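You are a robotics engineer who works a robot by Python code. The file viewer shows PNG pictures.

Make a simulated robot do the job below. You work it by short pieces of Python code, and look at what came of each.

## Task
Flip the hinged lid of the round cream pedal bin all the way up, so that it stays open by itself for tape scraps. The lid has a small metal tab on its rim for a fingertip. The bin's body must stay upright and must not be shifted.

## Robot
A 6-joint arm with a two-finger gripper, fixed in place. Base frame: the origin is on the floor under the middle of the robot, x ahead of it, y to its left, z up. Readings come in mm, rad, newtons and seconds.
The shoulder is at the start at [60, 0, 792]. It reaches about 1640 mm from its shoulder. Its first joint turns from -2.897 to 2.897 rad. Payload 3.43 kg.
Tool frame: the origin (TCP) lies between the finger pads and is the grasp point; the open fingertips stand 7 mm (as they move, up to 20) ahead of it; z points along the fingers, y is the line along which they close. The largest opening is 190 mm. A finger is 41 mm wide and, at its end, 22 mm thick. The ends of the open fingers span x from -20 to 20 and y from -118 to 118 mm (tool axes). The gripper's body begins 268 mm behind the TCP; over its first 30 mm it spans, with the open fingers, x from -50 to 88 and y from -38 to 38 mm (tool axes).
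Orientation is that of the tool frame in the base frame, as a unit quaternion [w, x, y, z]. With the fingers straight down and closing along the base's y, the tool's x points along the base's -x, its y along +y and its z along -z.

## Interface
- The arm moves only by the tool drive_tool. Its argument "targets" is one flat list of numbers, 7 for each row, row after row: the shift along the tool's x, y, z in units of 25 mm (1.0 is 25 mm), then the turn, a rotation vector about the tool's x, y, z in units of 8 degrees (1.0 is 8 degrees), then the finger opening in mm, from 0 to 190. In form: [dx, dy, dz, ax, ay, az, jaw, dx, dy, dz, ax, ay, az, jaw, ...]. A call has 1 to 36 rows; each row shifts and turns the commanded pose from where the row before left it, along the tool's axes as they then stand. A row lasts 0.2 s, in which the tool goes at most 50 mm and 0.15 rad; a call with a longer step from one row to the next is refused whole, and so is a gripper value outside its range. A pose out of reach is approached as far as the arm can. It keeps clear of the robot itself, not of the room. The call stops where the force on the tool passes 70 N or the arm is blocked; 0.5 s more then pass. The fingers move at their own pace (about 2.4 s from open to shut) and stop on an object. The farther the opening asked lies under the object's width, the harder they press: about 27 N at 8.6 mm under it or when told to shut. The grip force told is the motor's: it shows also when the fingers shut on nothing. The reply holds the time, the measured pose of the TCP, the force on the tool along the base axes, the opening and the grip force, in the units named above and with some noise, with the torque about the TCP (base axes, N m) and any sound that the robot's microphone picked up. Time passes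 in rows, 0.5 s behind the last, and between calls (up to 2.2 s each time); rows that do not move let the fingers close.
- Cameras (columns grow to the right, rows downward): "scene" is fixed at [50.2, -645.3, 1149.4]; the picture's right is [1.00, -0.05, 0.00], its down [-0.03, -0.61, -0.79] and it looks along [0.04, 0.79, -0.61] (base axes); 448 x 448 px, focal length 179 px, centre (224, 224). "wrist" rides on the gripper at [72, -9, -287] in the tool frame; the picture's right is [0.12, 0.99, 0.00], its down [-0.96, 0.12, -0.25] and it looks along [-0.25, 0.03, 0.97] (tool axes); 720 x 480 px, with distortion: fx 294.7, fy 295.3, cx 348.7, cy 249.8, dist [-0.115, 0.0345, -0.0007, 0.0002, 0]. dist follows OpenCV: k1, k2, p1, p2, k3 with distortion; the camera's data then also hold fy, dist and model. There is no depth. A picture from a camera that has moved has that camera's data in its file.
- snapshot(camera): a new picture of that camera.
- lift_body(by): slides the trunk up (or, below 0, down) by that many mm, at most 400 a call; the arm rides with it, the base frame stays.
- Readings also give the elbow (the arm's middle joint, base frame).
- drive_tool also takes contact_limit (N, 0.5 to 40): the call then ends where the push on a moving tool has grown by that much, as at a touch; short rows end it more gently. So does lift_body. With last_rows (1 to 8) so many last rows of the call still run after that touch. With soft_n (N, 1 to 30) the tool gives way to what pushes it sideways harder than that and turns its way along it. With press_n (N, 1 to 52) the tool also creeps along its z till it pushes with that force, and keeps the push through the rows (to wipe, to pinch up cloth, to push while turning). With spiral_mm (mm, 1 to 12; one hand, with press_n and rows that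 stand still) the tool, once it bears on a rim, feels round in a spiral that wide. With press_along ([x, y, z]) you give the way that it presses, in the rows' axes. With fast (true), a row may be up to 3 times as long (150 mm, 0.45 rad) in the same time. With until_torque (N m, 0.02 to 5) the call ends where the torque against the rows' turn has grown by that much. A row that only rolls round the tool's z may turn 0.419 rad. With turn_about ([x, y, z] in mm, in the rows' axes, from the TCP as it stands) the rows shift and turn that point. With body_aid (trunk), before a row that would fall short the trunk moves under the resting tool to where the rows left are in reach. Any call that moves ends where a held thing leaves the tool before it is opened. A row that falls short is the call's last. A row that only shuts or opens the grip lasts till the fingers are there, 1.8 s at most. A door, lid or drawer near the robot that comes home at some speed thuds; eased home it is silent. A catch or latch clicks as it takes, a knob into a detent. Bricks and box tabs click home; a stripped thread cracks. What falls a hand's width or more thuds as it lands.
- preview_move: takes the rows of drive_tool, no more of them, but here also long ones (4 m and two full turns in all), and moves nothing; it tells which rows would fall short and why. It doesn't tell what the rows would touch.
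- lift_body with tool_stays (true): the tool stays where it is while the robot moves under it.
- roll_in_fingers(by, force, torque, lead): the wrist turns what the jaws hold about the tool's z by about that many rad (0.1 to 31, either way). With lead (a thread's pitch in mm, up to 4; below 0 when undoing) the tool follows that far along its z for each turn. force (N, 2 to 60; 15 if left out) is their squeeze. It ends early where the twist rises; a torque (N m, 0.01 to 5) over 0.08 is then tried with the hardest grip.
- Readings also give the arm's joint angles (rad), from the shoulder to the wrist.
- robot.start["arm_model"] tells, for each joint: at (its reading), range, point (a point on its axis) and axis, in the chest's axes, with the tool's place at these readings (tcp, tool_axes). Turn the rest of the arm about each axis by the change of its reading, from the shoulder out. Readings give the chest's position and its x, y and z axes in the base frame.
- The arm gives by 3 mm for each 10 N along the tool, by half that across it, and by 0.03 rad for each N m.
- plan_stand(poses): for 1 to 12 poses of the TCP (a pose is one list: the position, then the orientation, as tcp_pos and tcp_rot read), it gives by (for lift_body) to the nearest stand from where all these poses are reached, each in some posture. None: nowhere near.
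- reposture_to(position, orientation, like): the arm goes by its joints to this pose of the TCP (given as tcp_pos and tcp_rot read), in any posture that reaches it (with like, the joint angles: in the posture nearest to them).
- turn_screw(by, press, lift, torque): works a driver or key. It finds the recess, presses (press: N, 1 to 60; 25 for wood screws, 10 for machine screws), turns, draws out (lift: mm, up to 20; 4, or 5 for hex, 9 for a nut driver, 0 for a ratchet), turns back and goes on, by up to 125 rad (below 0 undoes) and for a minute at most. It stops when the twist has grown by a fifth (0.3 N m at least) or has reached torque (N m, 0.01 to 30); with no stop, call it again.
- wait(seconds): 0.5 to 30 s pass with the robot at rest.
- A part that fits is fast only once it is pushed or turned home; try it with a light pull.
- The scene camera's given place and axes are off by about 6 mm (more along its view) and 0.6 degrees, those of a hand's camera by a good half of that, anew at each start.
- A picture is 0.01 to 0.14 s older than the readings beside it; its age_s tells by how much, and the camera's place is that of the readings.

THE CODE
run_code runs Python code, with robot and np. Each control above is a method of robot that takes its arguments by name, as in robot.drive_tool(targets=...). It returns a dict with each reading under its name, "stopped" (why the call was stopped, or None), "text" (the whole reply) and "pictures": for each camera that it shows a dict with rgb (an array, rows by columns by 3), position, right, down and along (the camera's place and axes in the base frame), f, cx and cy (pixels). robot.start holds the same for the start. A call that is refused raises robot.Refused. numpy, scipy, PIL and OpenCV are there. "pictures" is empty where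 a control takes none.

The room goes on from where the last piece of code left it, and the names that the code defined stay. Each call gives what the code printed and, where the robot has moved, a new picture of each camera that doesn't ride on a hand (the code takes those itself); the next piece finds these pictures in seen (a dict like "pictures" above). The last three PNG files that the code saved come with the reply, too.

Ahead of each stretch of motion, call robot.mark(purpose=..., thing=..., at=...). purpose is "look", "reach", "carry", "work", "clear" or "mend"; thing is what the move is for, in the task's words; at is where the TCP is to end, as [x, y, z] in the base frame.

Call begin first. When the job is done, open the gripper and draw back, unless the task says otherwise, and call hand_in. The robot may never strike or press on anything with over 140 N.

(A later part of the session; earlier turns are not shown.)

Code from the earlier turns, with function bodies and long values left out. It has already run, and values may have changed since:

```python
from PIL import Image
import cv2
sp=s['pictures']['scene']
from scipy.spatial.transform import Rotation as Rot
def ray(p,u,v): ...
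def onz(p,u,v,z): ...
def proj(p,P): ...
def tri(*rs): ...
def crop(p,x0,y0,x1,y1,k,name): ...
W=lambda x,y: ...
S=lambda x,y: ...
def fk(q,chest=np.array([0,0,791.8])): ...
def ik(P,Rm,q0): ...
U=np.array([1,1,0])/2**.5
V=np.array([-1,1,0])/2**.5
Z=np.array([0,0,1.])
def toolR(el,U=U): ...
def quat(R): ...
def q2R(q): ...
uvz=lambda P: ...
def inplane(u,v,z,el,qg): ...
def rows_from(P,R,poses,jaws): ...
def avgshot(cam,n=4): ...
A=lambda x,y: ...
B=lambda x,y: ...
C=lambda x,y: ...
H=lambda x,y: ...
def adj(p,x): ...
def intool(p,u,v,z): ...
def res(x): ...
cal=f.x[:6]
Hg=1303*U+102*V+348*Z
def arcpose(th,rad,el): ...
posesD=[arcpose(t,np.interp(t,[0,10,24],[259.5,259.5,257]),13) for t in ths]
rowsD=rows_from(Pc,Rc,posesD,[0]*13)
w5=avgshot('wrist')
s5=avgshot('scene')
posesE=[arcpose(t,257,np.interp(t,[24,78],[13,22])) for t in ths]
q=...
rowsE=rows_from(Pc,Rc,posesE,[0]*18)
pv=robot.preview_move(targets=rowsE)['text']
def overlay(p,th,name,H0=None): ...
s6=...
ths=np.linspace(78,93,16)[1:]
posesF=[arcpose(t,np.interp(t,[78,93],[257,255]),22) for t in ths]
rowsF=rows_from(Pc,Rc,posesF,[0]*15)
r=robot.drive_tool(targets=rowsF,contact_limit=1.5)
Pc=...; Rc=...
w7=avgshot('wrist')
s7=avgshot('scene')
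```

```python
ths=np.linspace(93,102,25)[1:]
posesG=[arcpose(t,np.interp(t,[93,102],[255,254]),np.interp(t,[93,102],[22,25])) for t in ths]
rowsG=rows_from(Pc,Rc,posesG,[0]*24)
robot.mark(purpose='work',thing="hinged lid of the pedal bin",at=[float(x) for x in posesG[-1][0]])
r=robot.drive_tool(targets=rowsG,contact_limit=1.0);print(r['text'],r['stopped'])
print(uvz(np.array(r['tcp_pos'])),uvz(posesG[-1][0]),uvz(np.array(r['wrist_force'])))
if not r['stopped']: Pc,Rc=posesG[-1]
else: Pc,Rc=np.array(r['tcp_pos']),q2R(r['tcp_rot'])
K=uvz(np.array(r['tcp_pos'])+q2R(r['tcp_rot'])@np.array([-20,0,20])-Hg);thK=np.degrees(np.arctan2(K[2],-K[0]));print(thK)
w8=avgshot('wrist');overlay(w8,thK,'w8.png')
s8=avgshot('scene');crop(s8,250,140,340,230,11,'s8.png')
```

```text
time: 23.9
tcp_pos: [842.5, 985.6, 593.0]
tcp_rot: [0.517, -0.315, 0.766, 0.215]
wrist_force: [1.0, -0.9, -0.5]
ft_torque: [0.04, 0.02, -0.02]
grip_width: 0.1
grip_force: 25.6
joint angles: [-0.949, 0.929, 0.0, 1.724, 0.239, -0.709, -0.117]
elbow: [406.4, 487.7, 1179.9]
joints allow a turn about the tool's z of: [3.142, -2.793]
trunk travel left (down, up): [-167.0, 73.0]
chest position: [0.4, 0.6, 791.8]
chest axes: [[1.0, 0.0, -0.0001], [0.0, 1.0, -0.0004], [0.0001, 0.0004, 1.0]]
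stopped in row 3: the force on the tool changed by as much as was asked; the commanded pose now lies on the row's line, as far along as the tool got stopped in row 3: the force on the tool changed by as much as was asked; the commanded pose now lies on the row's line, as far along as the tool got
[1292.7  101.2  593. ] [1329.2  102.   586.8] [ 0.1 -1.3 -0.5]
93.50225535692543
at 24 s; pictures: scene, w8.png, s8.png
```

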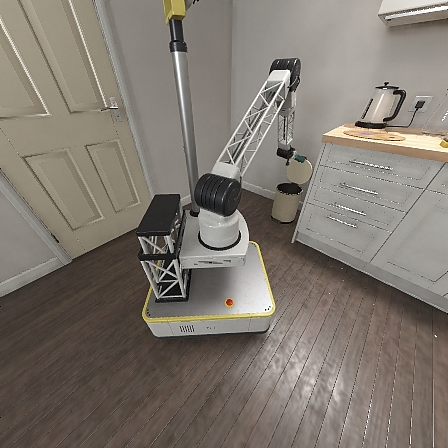

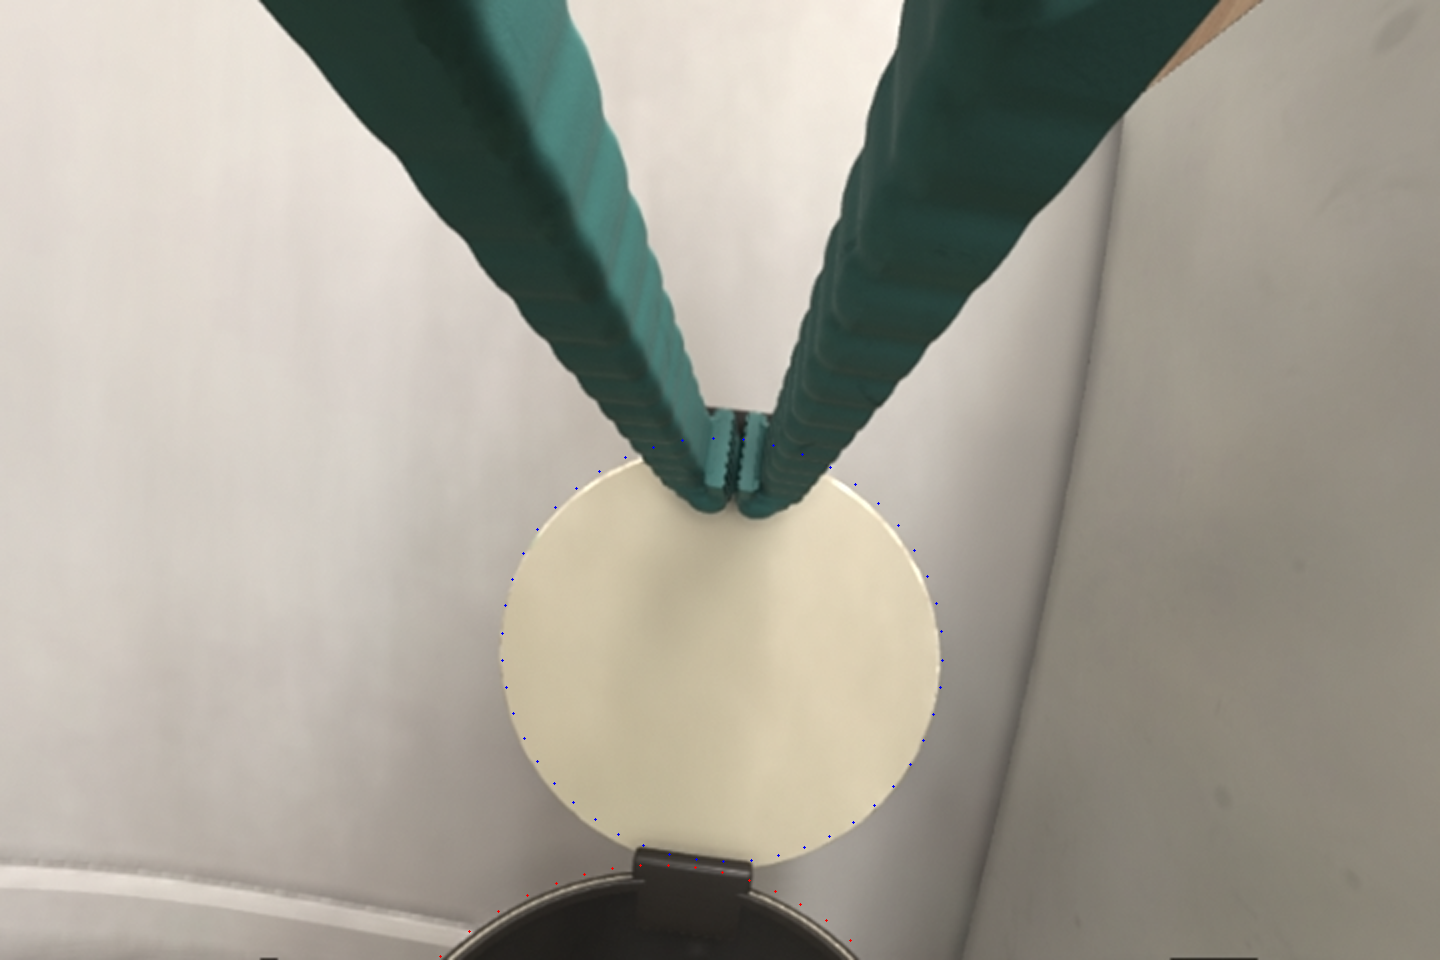

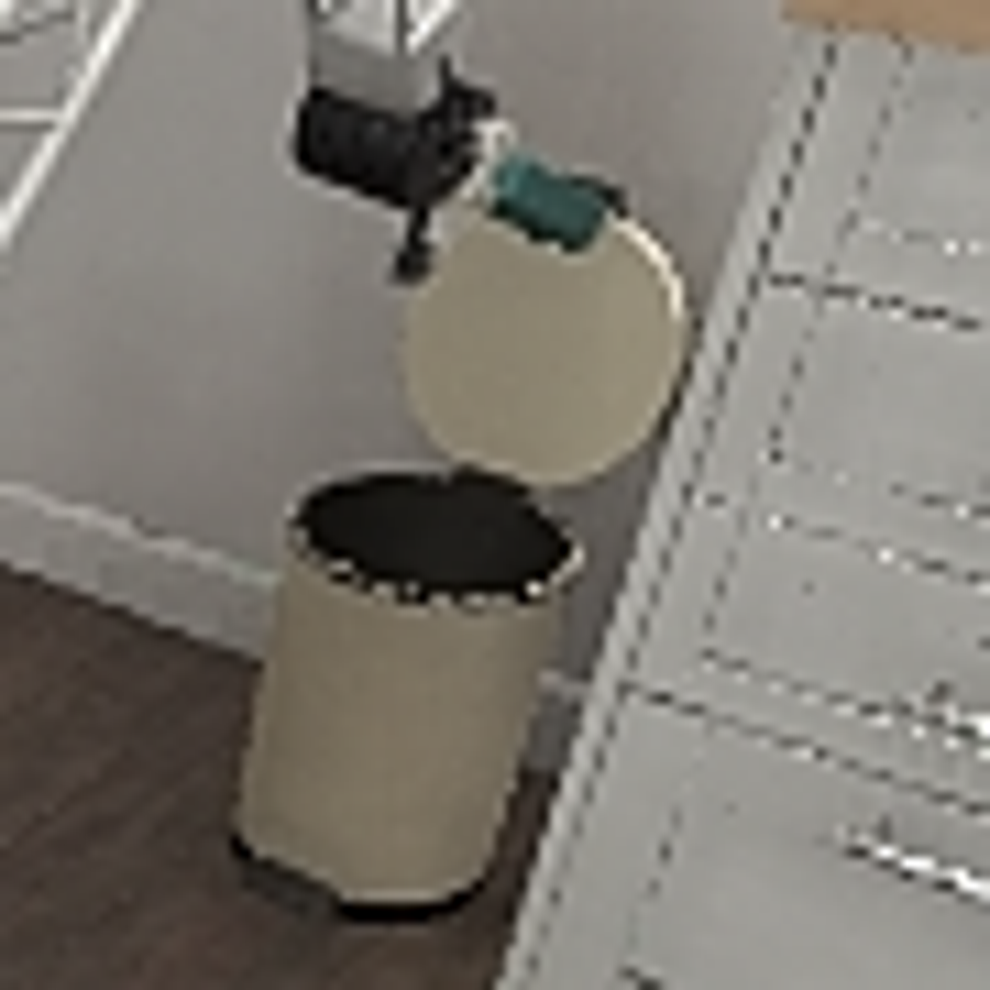

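```python
r2=robot.wait(seconds=1.0);print(r2['text']);print(np.round(uvz(np.array(r2['wrist_force'])),2).tolist())
```

```text
time: 24.9
tcp_pos: [842.5, 985.6, 593.1]
tcp_rot: [0.517, -0.315, 0.766, 0.215]
wrist_force: [0.2, -0.9, 0.4]
mean force: [-0.12, 0.0, 0.07]
ft_torque: [0.01, -0.01, 0.02]
grip_width: 0.1
grip_force: 25.6
joint angles: [-0.949, 0.929, 0.0, 1.724, 0.239, -0.709, -0.117]
elbow: [406.4, 487.7, 1179.9]
trunk travel left (down, up): [-167.0, 73.0]
chest position: [0.4, 0.6, 791.8]
chest axes: [[1.0, 0.0, -0.0001], [0.0, 1.0, -0.0004], [0.0001, 0.0004, 1.0]]
[-0.49, -0.78, 0.4]
at 25 s; pictures: scene
```

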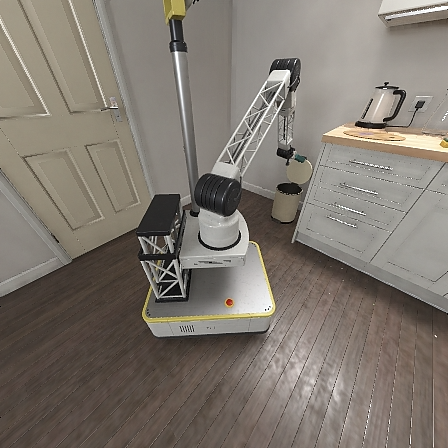

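```python
Pc,Rc=posesG[1]
ths=np.linspace(93.75,101,15)[1:]
posesH=[arcpose(t,np.interp(t,[93,102],[255,253]),np.interp(t,[93,102],[22,25])) for t in ths]
rowsH=rows_from(Pc,Rc,posesH,[0]*14)+[0.]*7*3
robot.mark(purpose='work',thing="hinged lid of the pedal bin",at=[float(x) for x in posesH[-1][0]])
r=robot.drive_tool(targets=rowsH,contact_limit=1.6);print(r['text'])
print(uvz(np.array(r['tcp_pos'])),uvz(posesH[-1][0]),uvz(np.array(r['wrist_force'])))
if not r['stopped']: Pc,Rc=posesH[-1]
else: Pc,Rc=np.array(r['tcp_pos']),q2R(r['tcp_rot'])
K=uvz(np.array(r['tcp_pos'])+q2R(r['tcp_rot'])@np.array([-20,0,20])-Hg);thK=np.degrees(np.arctan2(K[2],-K[0]));print(thK)
w9=avgshot('wrist');overlay(w9,thK,'w9.png')
s9=avgshot('scene');crop(s9,250,140,340,230,11,'s9.png')
```

```text
time: 25.8
tcp_pos: [842.3, 985.8, 592.9]
tcp_rot: [0.515, -0.316, 0.768, 0.211]
wrist_force: [-1.0, -0.5, 1.0]
ft_torque: [0.05, -0.02, 0.02]
grip_width: 0.1
grip_force: 21.3
joint angles: [-0.951, 0.927, 0.0, 1.723, 0.244, -0.702, -0.124]
elbow: [406.4, 483.5, 1179.2]
joints allow a turn about the tool's z of: [3.142, -2.793]
trunk travel left (down, up): [-167.0, 73.0]
chest position: [0.3, 0.5, 791.8]
chest axes: [[1.0, 0.0, 0.0], [0.0, 1.0, -0.0004], [0.0, 0.0004, 1.0]]
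stopped in row 2: the force on the tool changed by as much as was asked; the commanded pose now lies on the row's line, as far along as the tool got
[1292.7  101.5  592.9] [1324.8  102.   586.7] [-1.1  0.4  1. ]
93.52632868243217
at 26 s; pictures: scene, w9.png, s9.png
```

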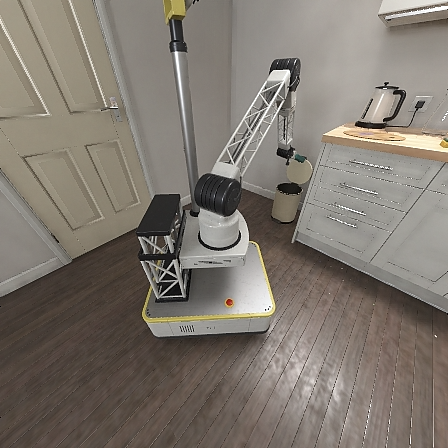

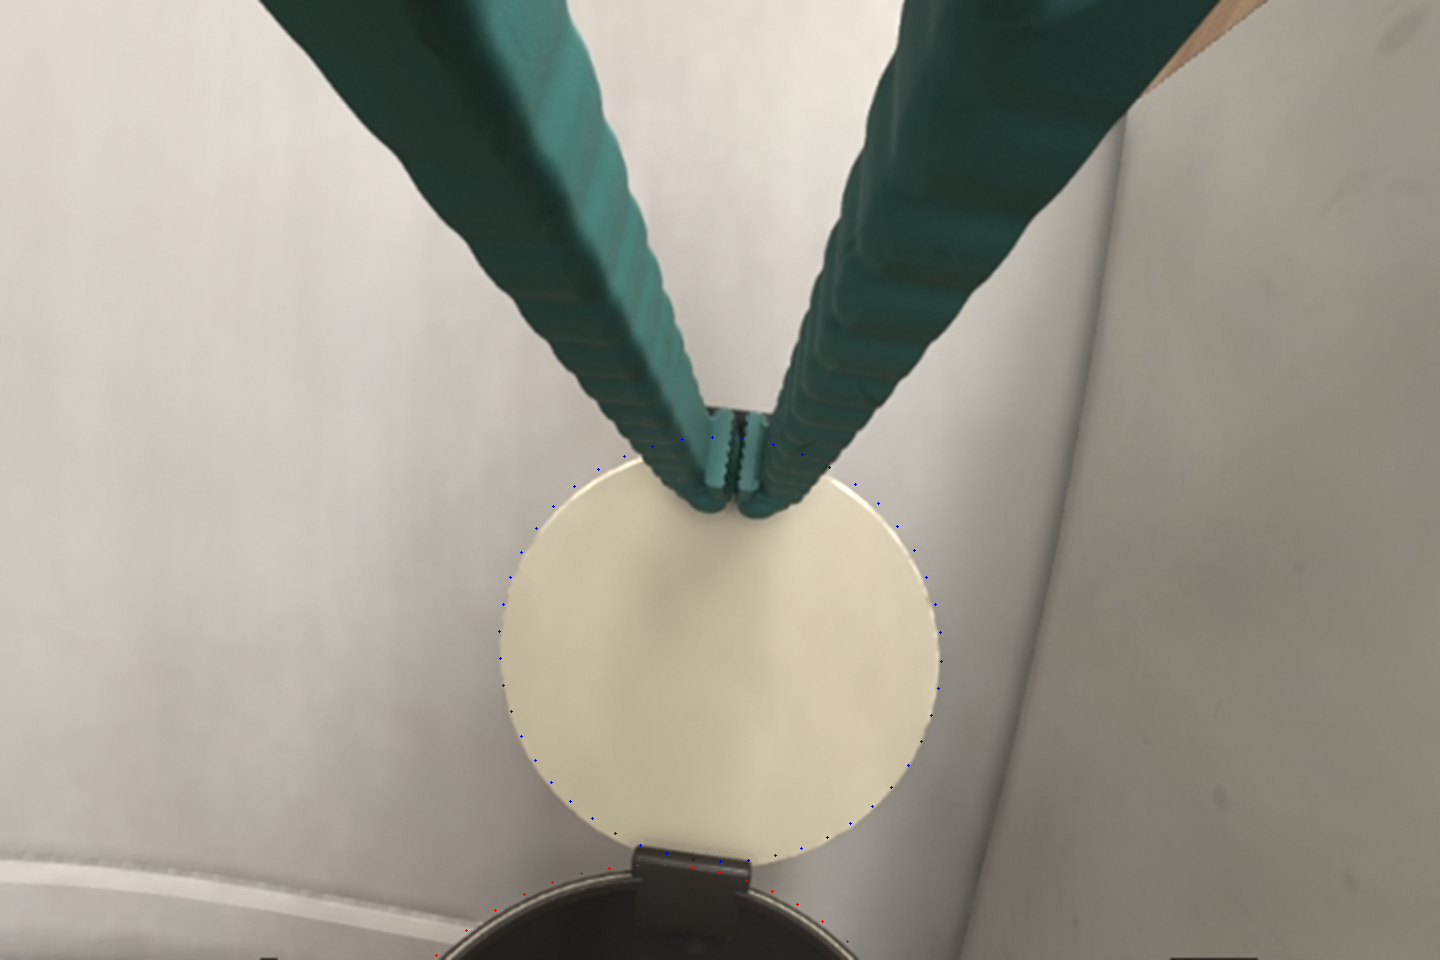

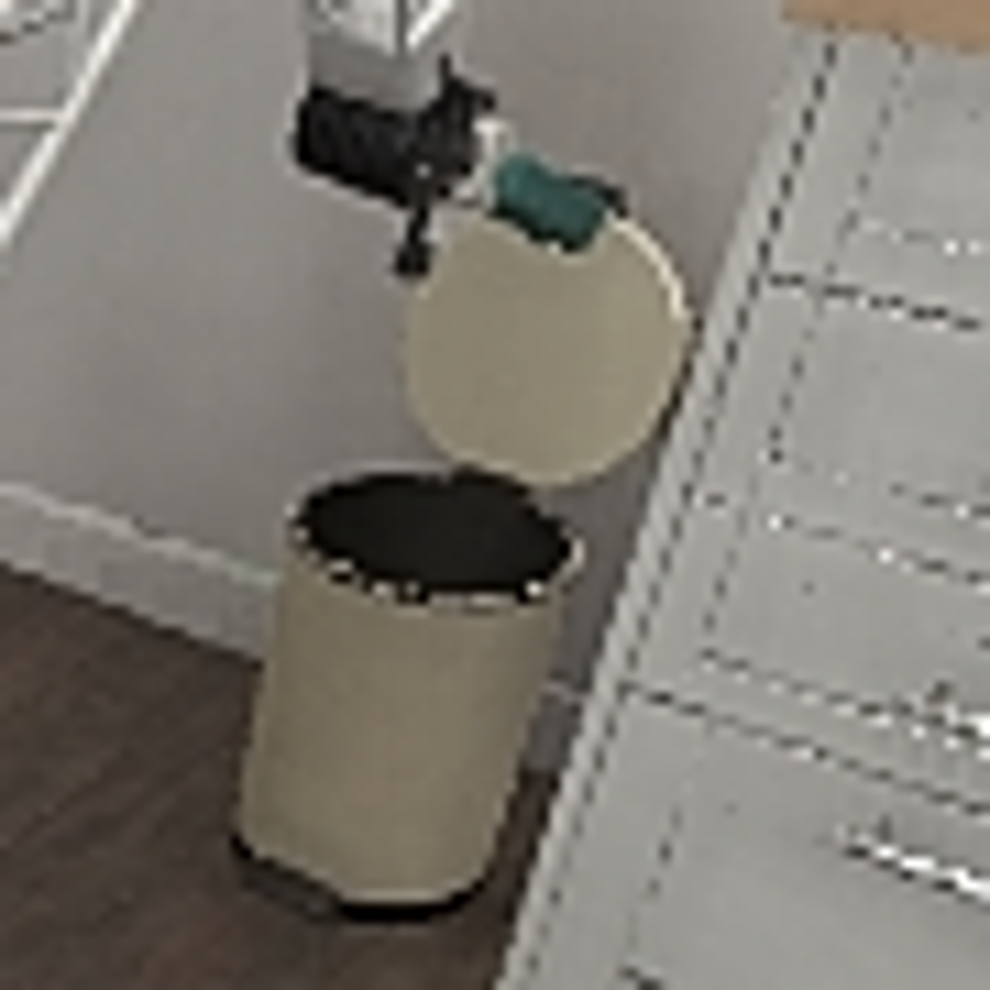

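```python
r2=robot.wait(seconds=0.8);print(r2['text'])
ims=[p['rgb'][175:228,265:310] for p in (s6,s7,s8,s9)]
Image.fromarray(np.hstack(ims)).resize((45*4*8,53*8),Image.BICUBIC).save('cmp.png')
```

```text
time: 26.6
tcp_pos: [842.4, 985.8, 592.9]
tcp_rot: [0.515, -0.316, 0.768, 0.211]
wrist_force: [-0.1, -1.1, 1.0]
mean force: [-0.98, -0.66, 1.04]
ft_torque: [0.03, -0.03, 0.01]
grip_width: 0.1
grip_force: 21.4
joint angles: [-0.951, 0.927, 0.0, 1.723, 0.243, -0.702, -0.124]
elbow: [406.4, 483.5, 1179.2]
trunk travel left (down, up): [-167.0, 73.0]
chest position: [0.3, 0.5, 791.8]
chest axes: [[1.0, 0.0001, 0.0], [-0.0001, 1.0, -0.0004], [0.0, 0.0004, 1.0]]
at 27 s; pictures: scene, cmp.png
```

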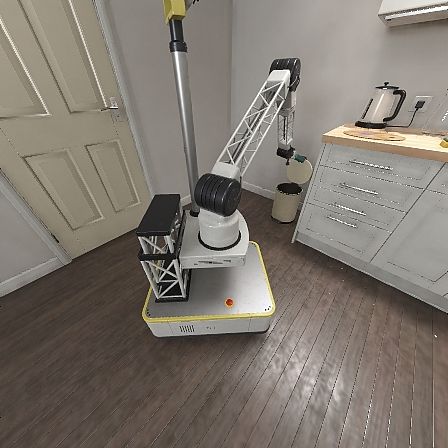

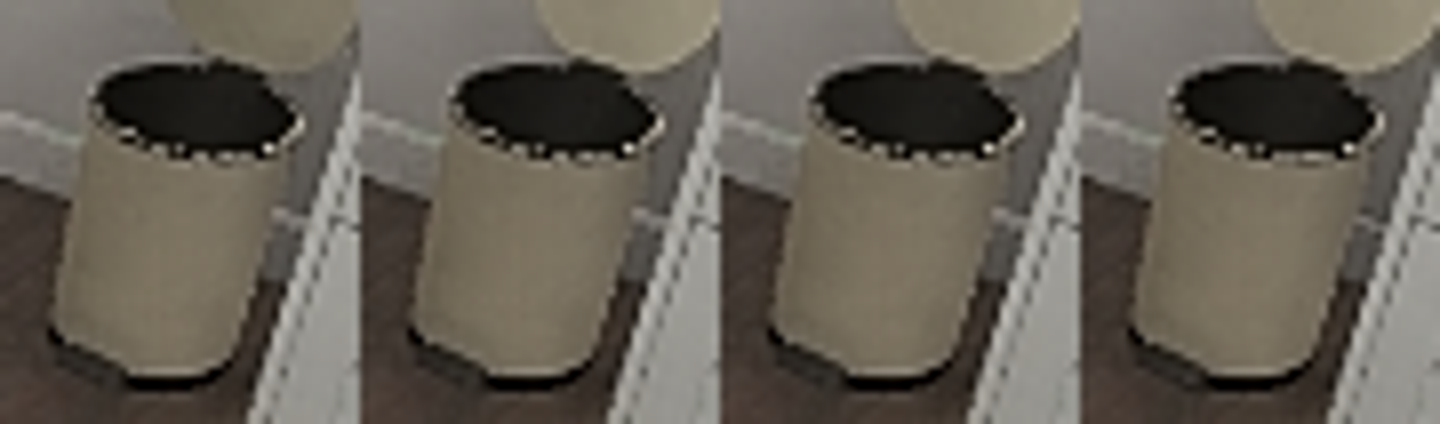

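```python
steps=[2,4,8,14,20,25,25,25,25,25,25,20,15,10,5]
jaws=np.clip((np.arange(15)-2)*190/12,0,190)
rowsI=[float(x) for s_,j in zip(steps,jaws) for x in (0,0,-s_/25,0,0,0,j)]
Pend=Pc-Rc[:,2]*sum(steps);print(uvz(Pend))
pv=robot.preview_move(targets=rowsI)['text'];print(pv)
if pv.startswith('every row'):
    robot.mark(purpose='clear',thing="hinged lid of the pedal bin",at=[float(x) for x in Pend])
    r=robot.drive_tool(targets=rowsI);print(r['text'])
    w10=avgshot('wrist')
    print(robot.wait(seconds=2)['text'])
    w11=avgshot('wrist');overlay(w11,95,'w11.png')
    s11=avgshot('scene')
    Image.fromarray(np.hstack([p['rgb'][145:230,260:320] for p in (sp,s7,s11)])).resize((180*8,85*8),Image.BICUBIC).save('cmp.png')
    print(np.abs(w10['rgb'].astype(int)-w11['rgb']).mean())
```

```text
[1063.3  102.9  687.2]
every row is in reach
time: 30.0
tcp_pos: [679.4, 824.6, 686.7]
tcp_rot: [0.514, -0.319, 0.767, 0.213]
wrist_force: [-0.2, 0.4, -0.2]
ft_torque: [-0.01, -0.01, -0.03]
grip_width: 189.5
grip_force: 0.0
joint angles: [-1.007, 0.654, 0.0, 2.211, 0.258, -0.915, -0.077]
elbow: [311.3, 392.9, 1324.4]
joints allow a turn about the tool's z of: [2.967, -2.793]
trunk travel left (down, up): [-167.0, 73.0]
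chest position: [0.3, 0.5, 791.8]
chest axes: [[1.0, 0.0, -0.0001], [0.0, 1.0, -0.0003], [0.0001, 0.0003, 1.0]]
time: 32.0
tcp_pos: [679.6, 824.8, 686.7]
tcp_rot: [0.514, -0.319, 0.767, 0.213]
wrist_force: [-0.6, -0.4, -0.3]
mean force: [-0.09, -0.06, 0.1]
ft_torque: [0.02, 0.0, 0.01]
grip_width: 189.5
grip_force: 0.0
joint angles: [-1.007, 0.654, 0.0, 2.211, 0.258, -0.913, -0.077]
elbow: [311.3, 392.9, 1324.4]
trunk travel left (down, up): [-167.0, 73.0]
chest position: [0.3, 0.5, 791.8]
chest axes: [[1.0, 0.0, -0.0001], [0.0, 1.0, -0.0004], [0.0001, 0.0004, 1.0]]
0.6411622299382717
at 32 s; pictures: scene, w11.png, cmp.png
```

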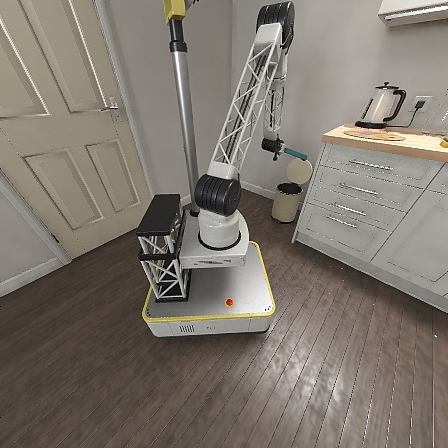

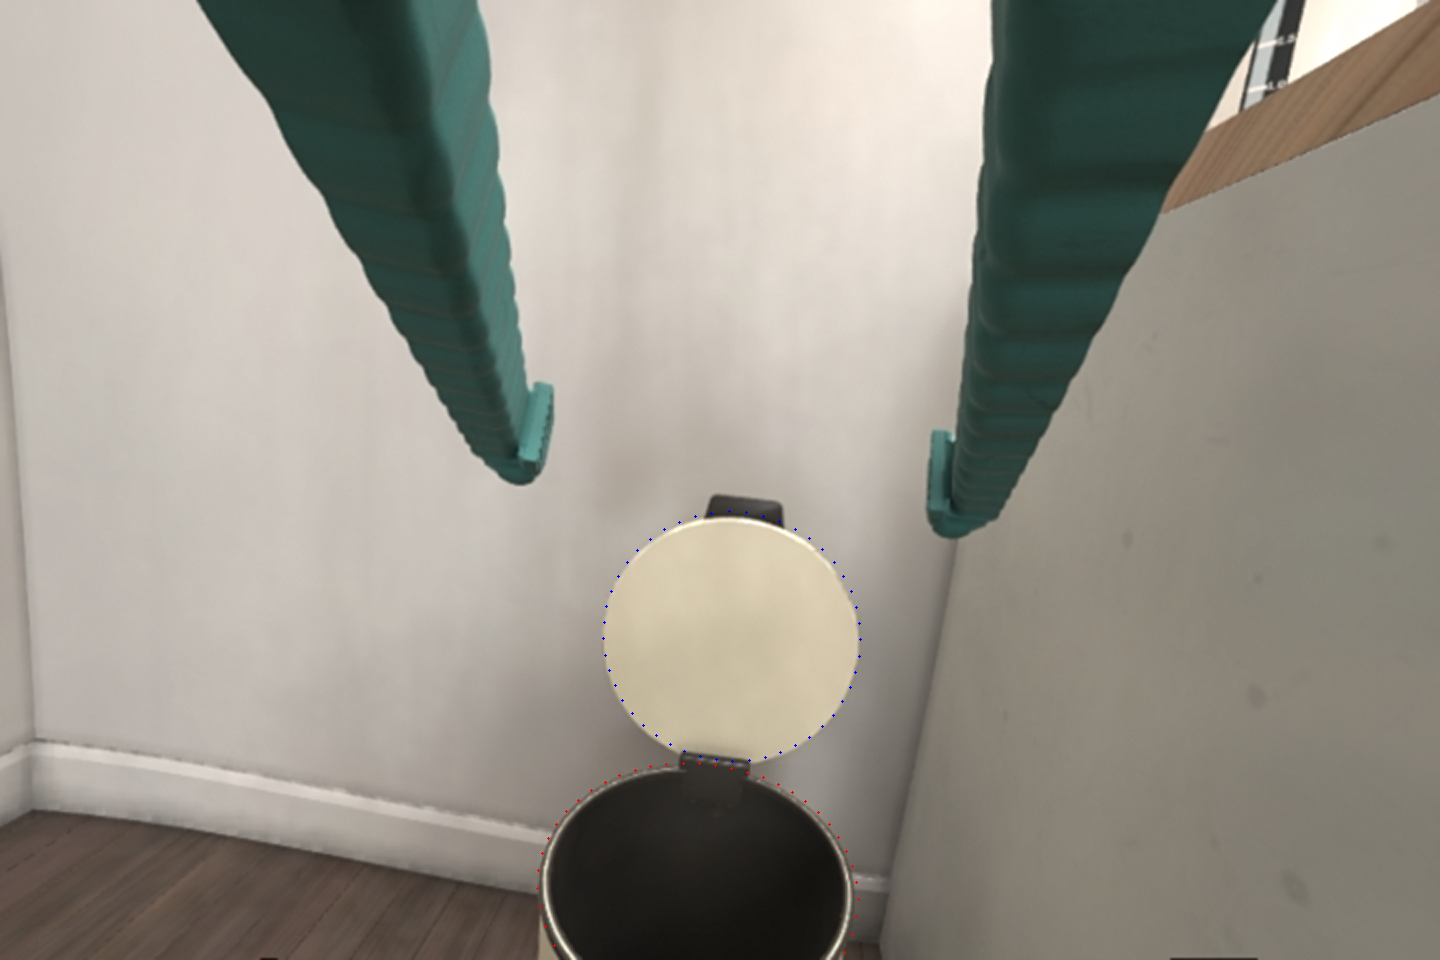

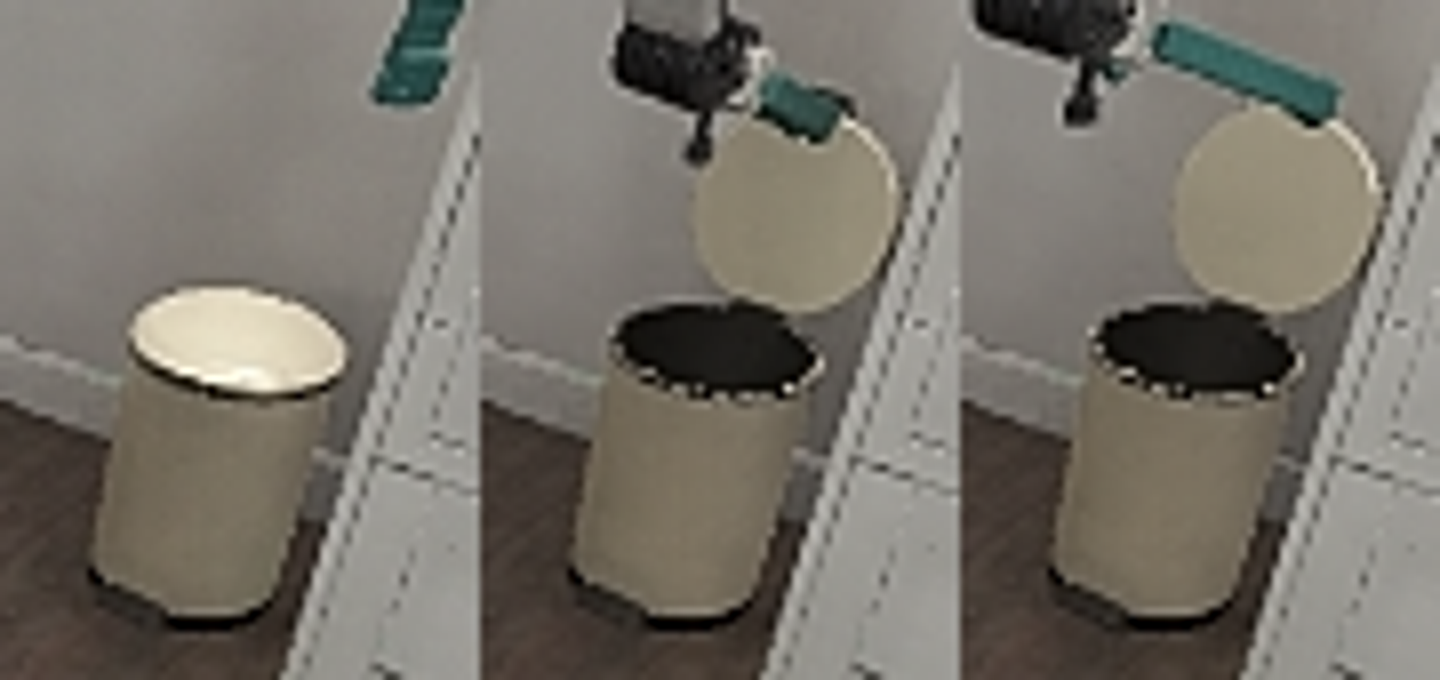

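Request:
hand_in()

```text
Handed in.
```

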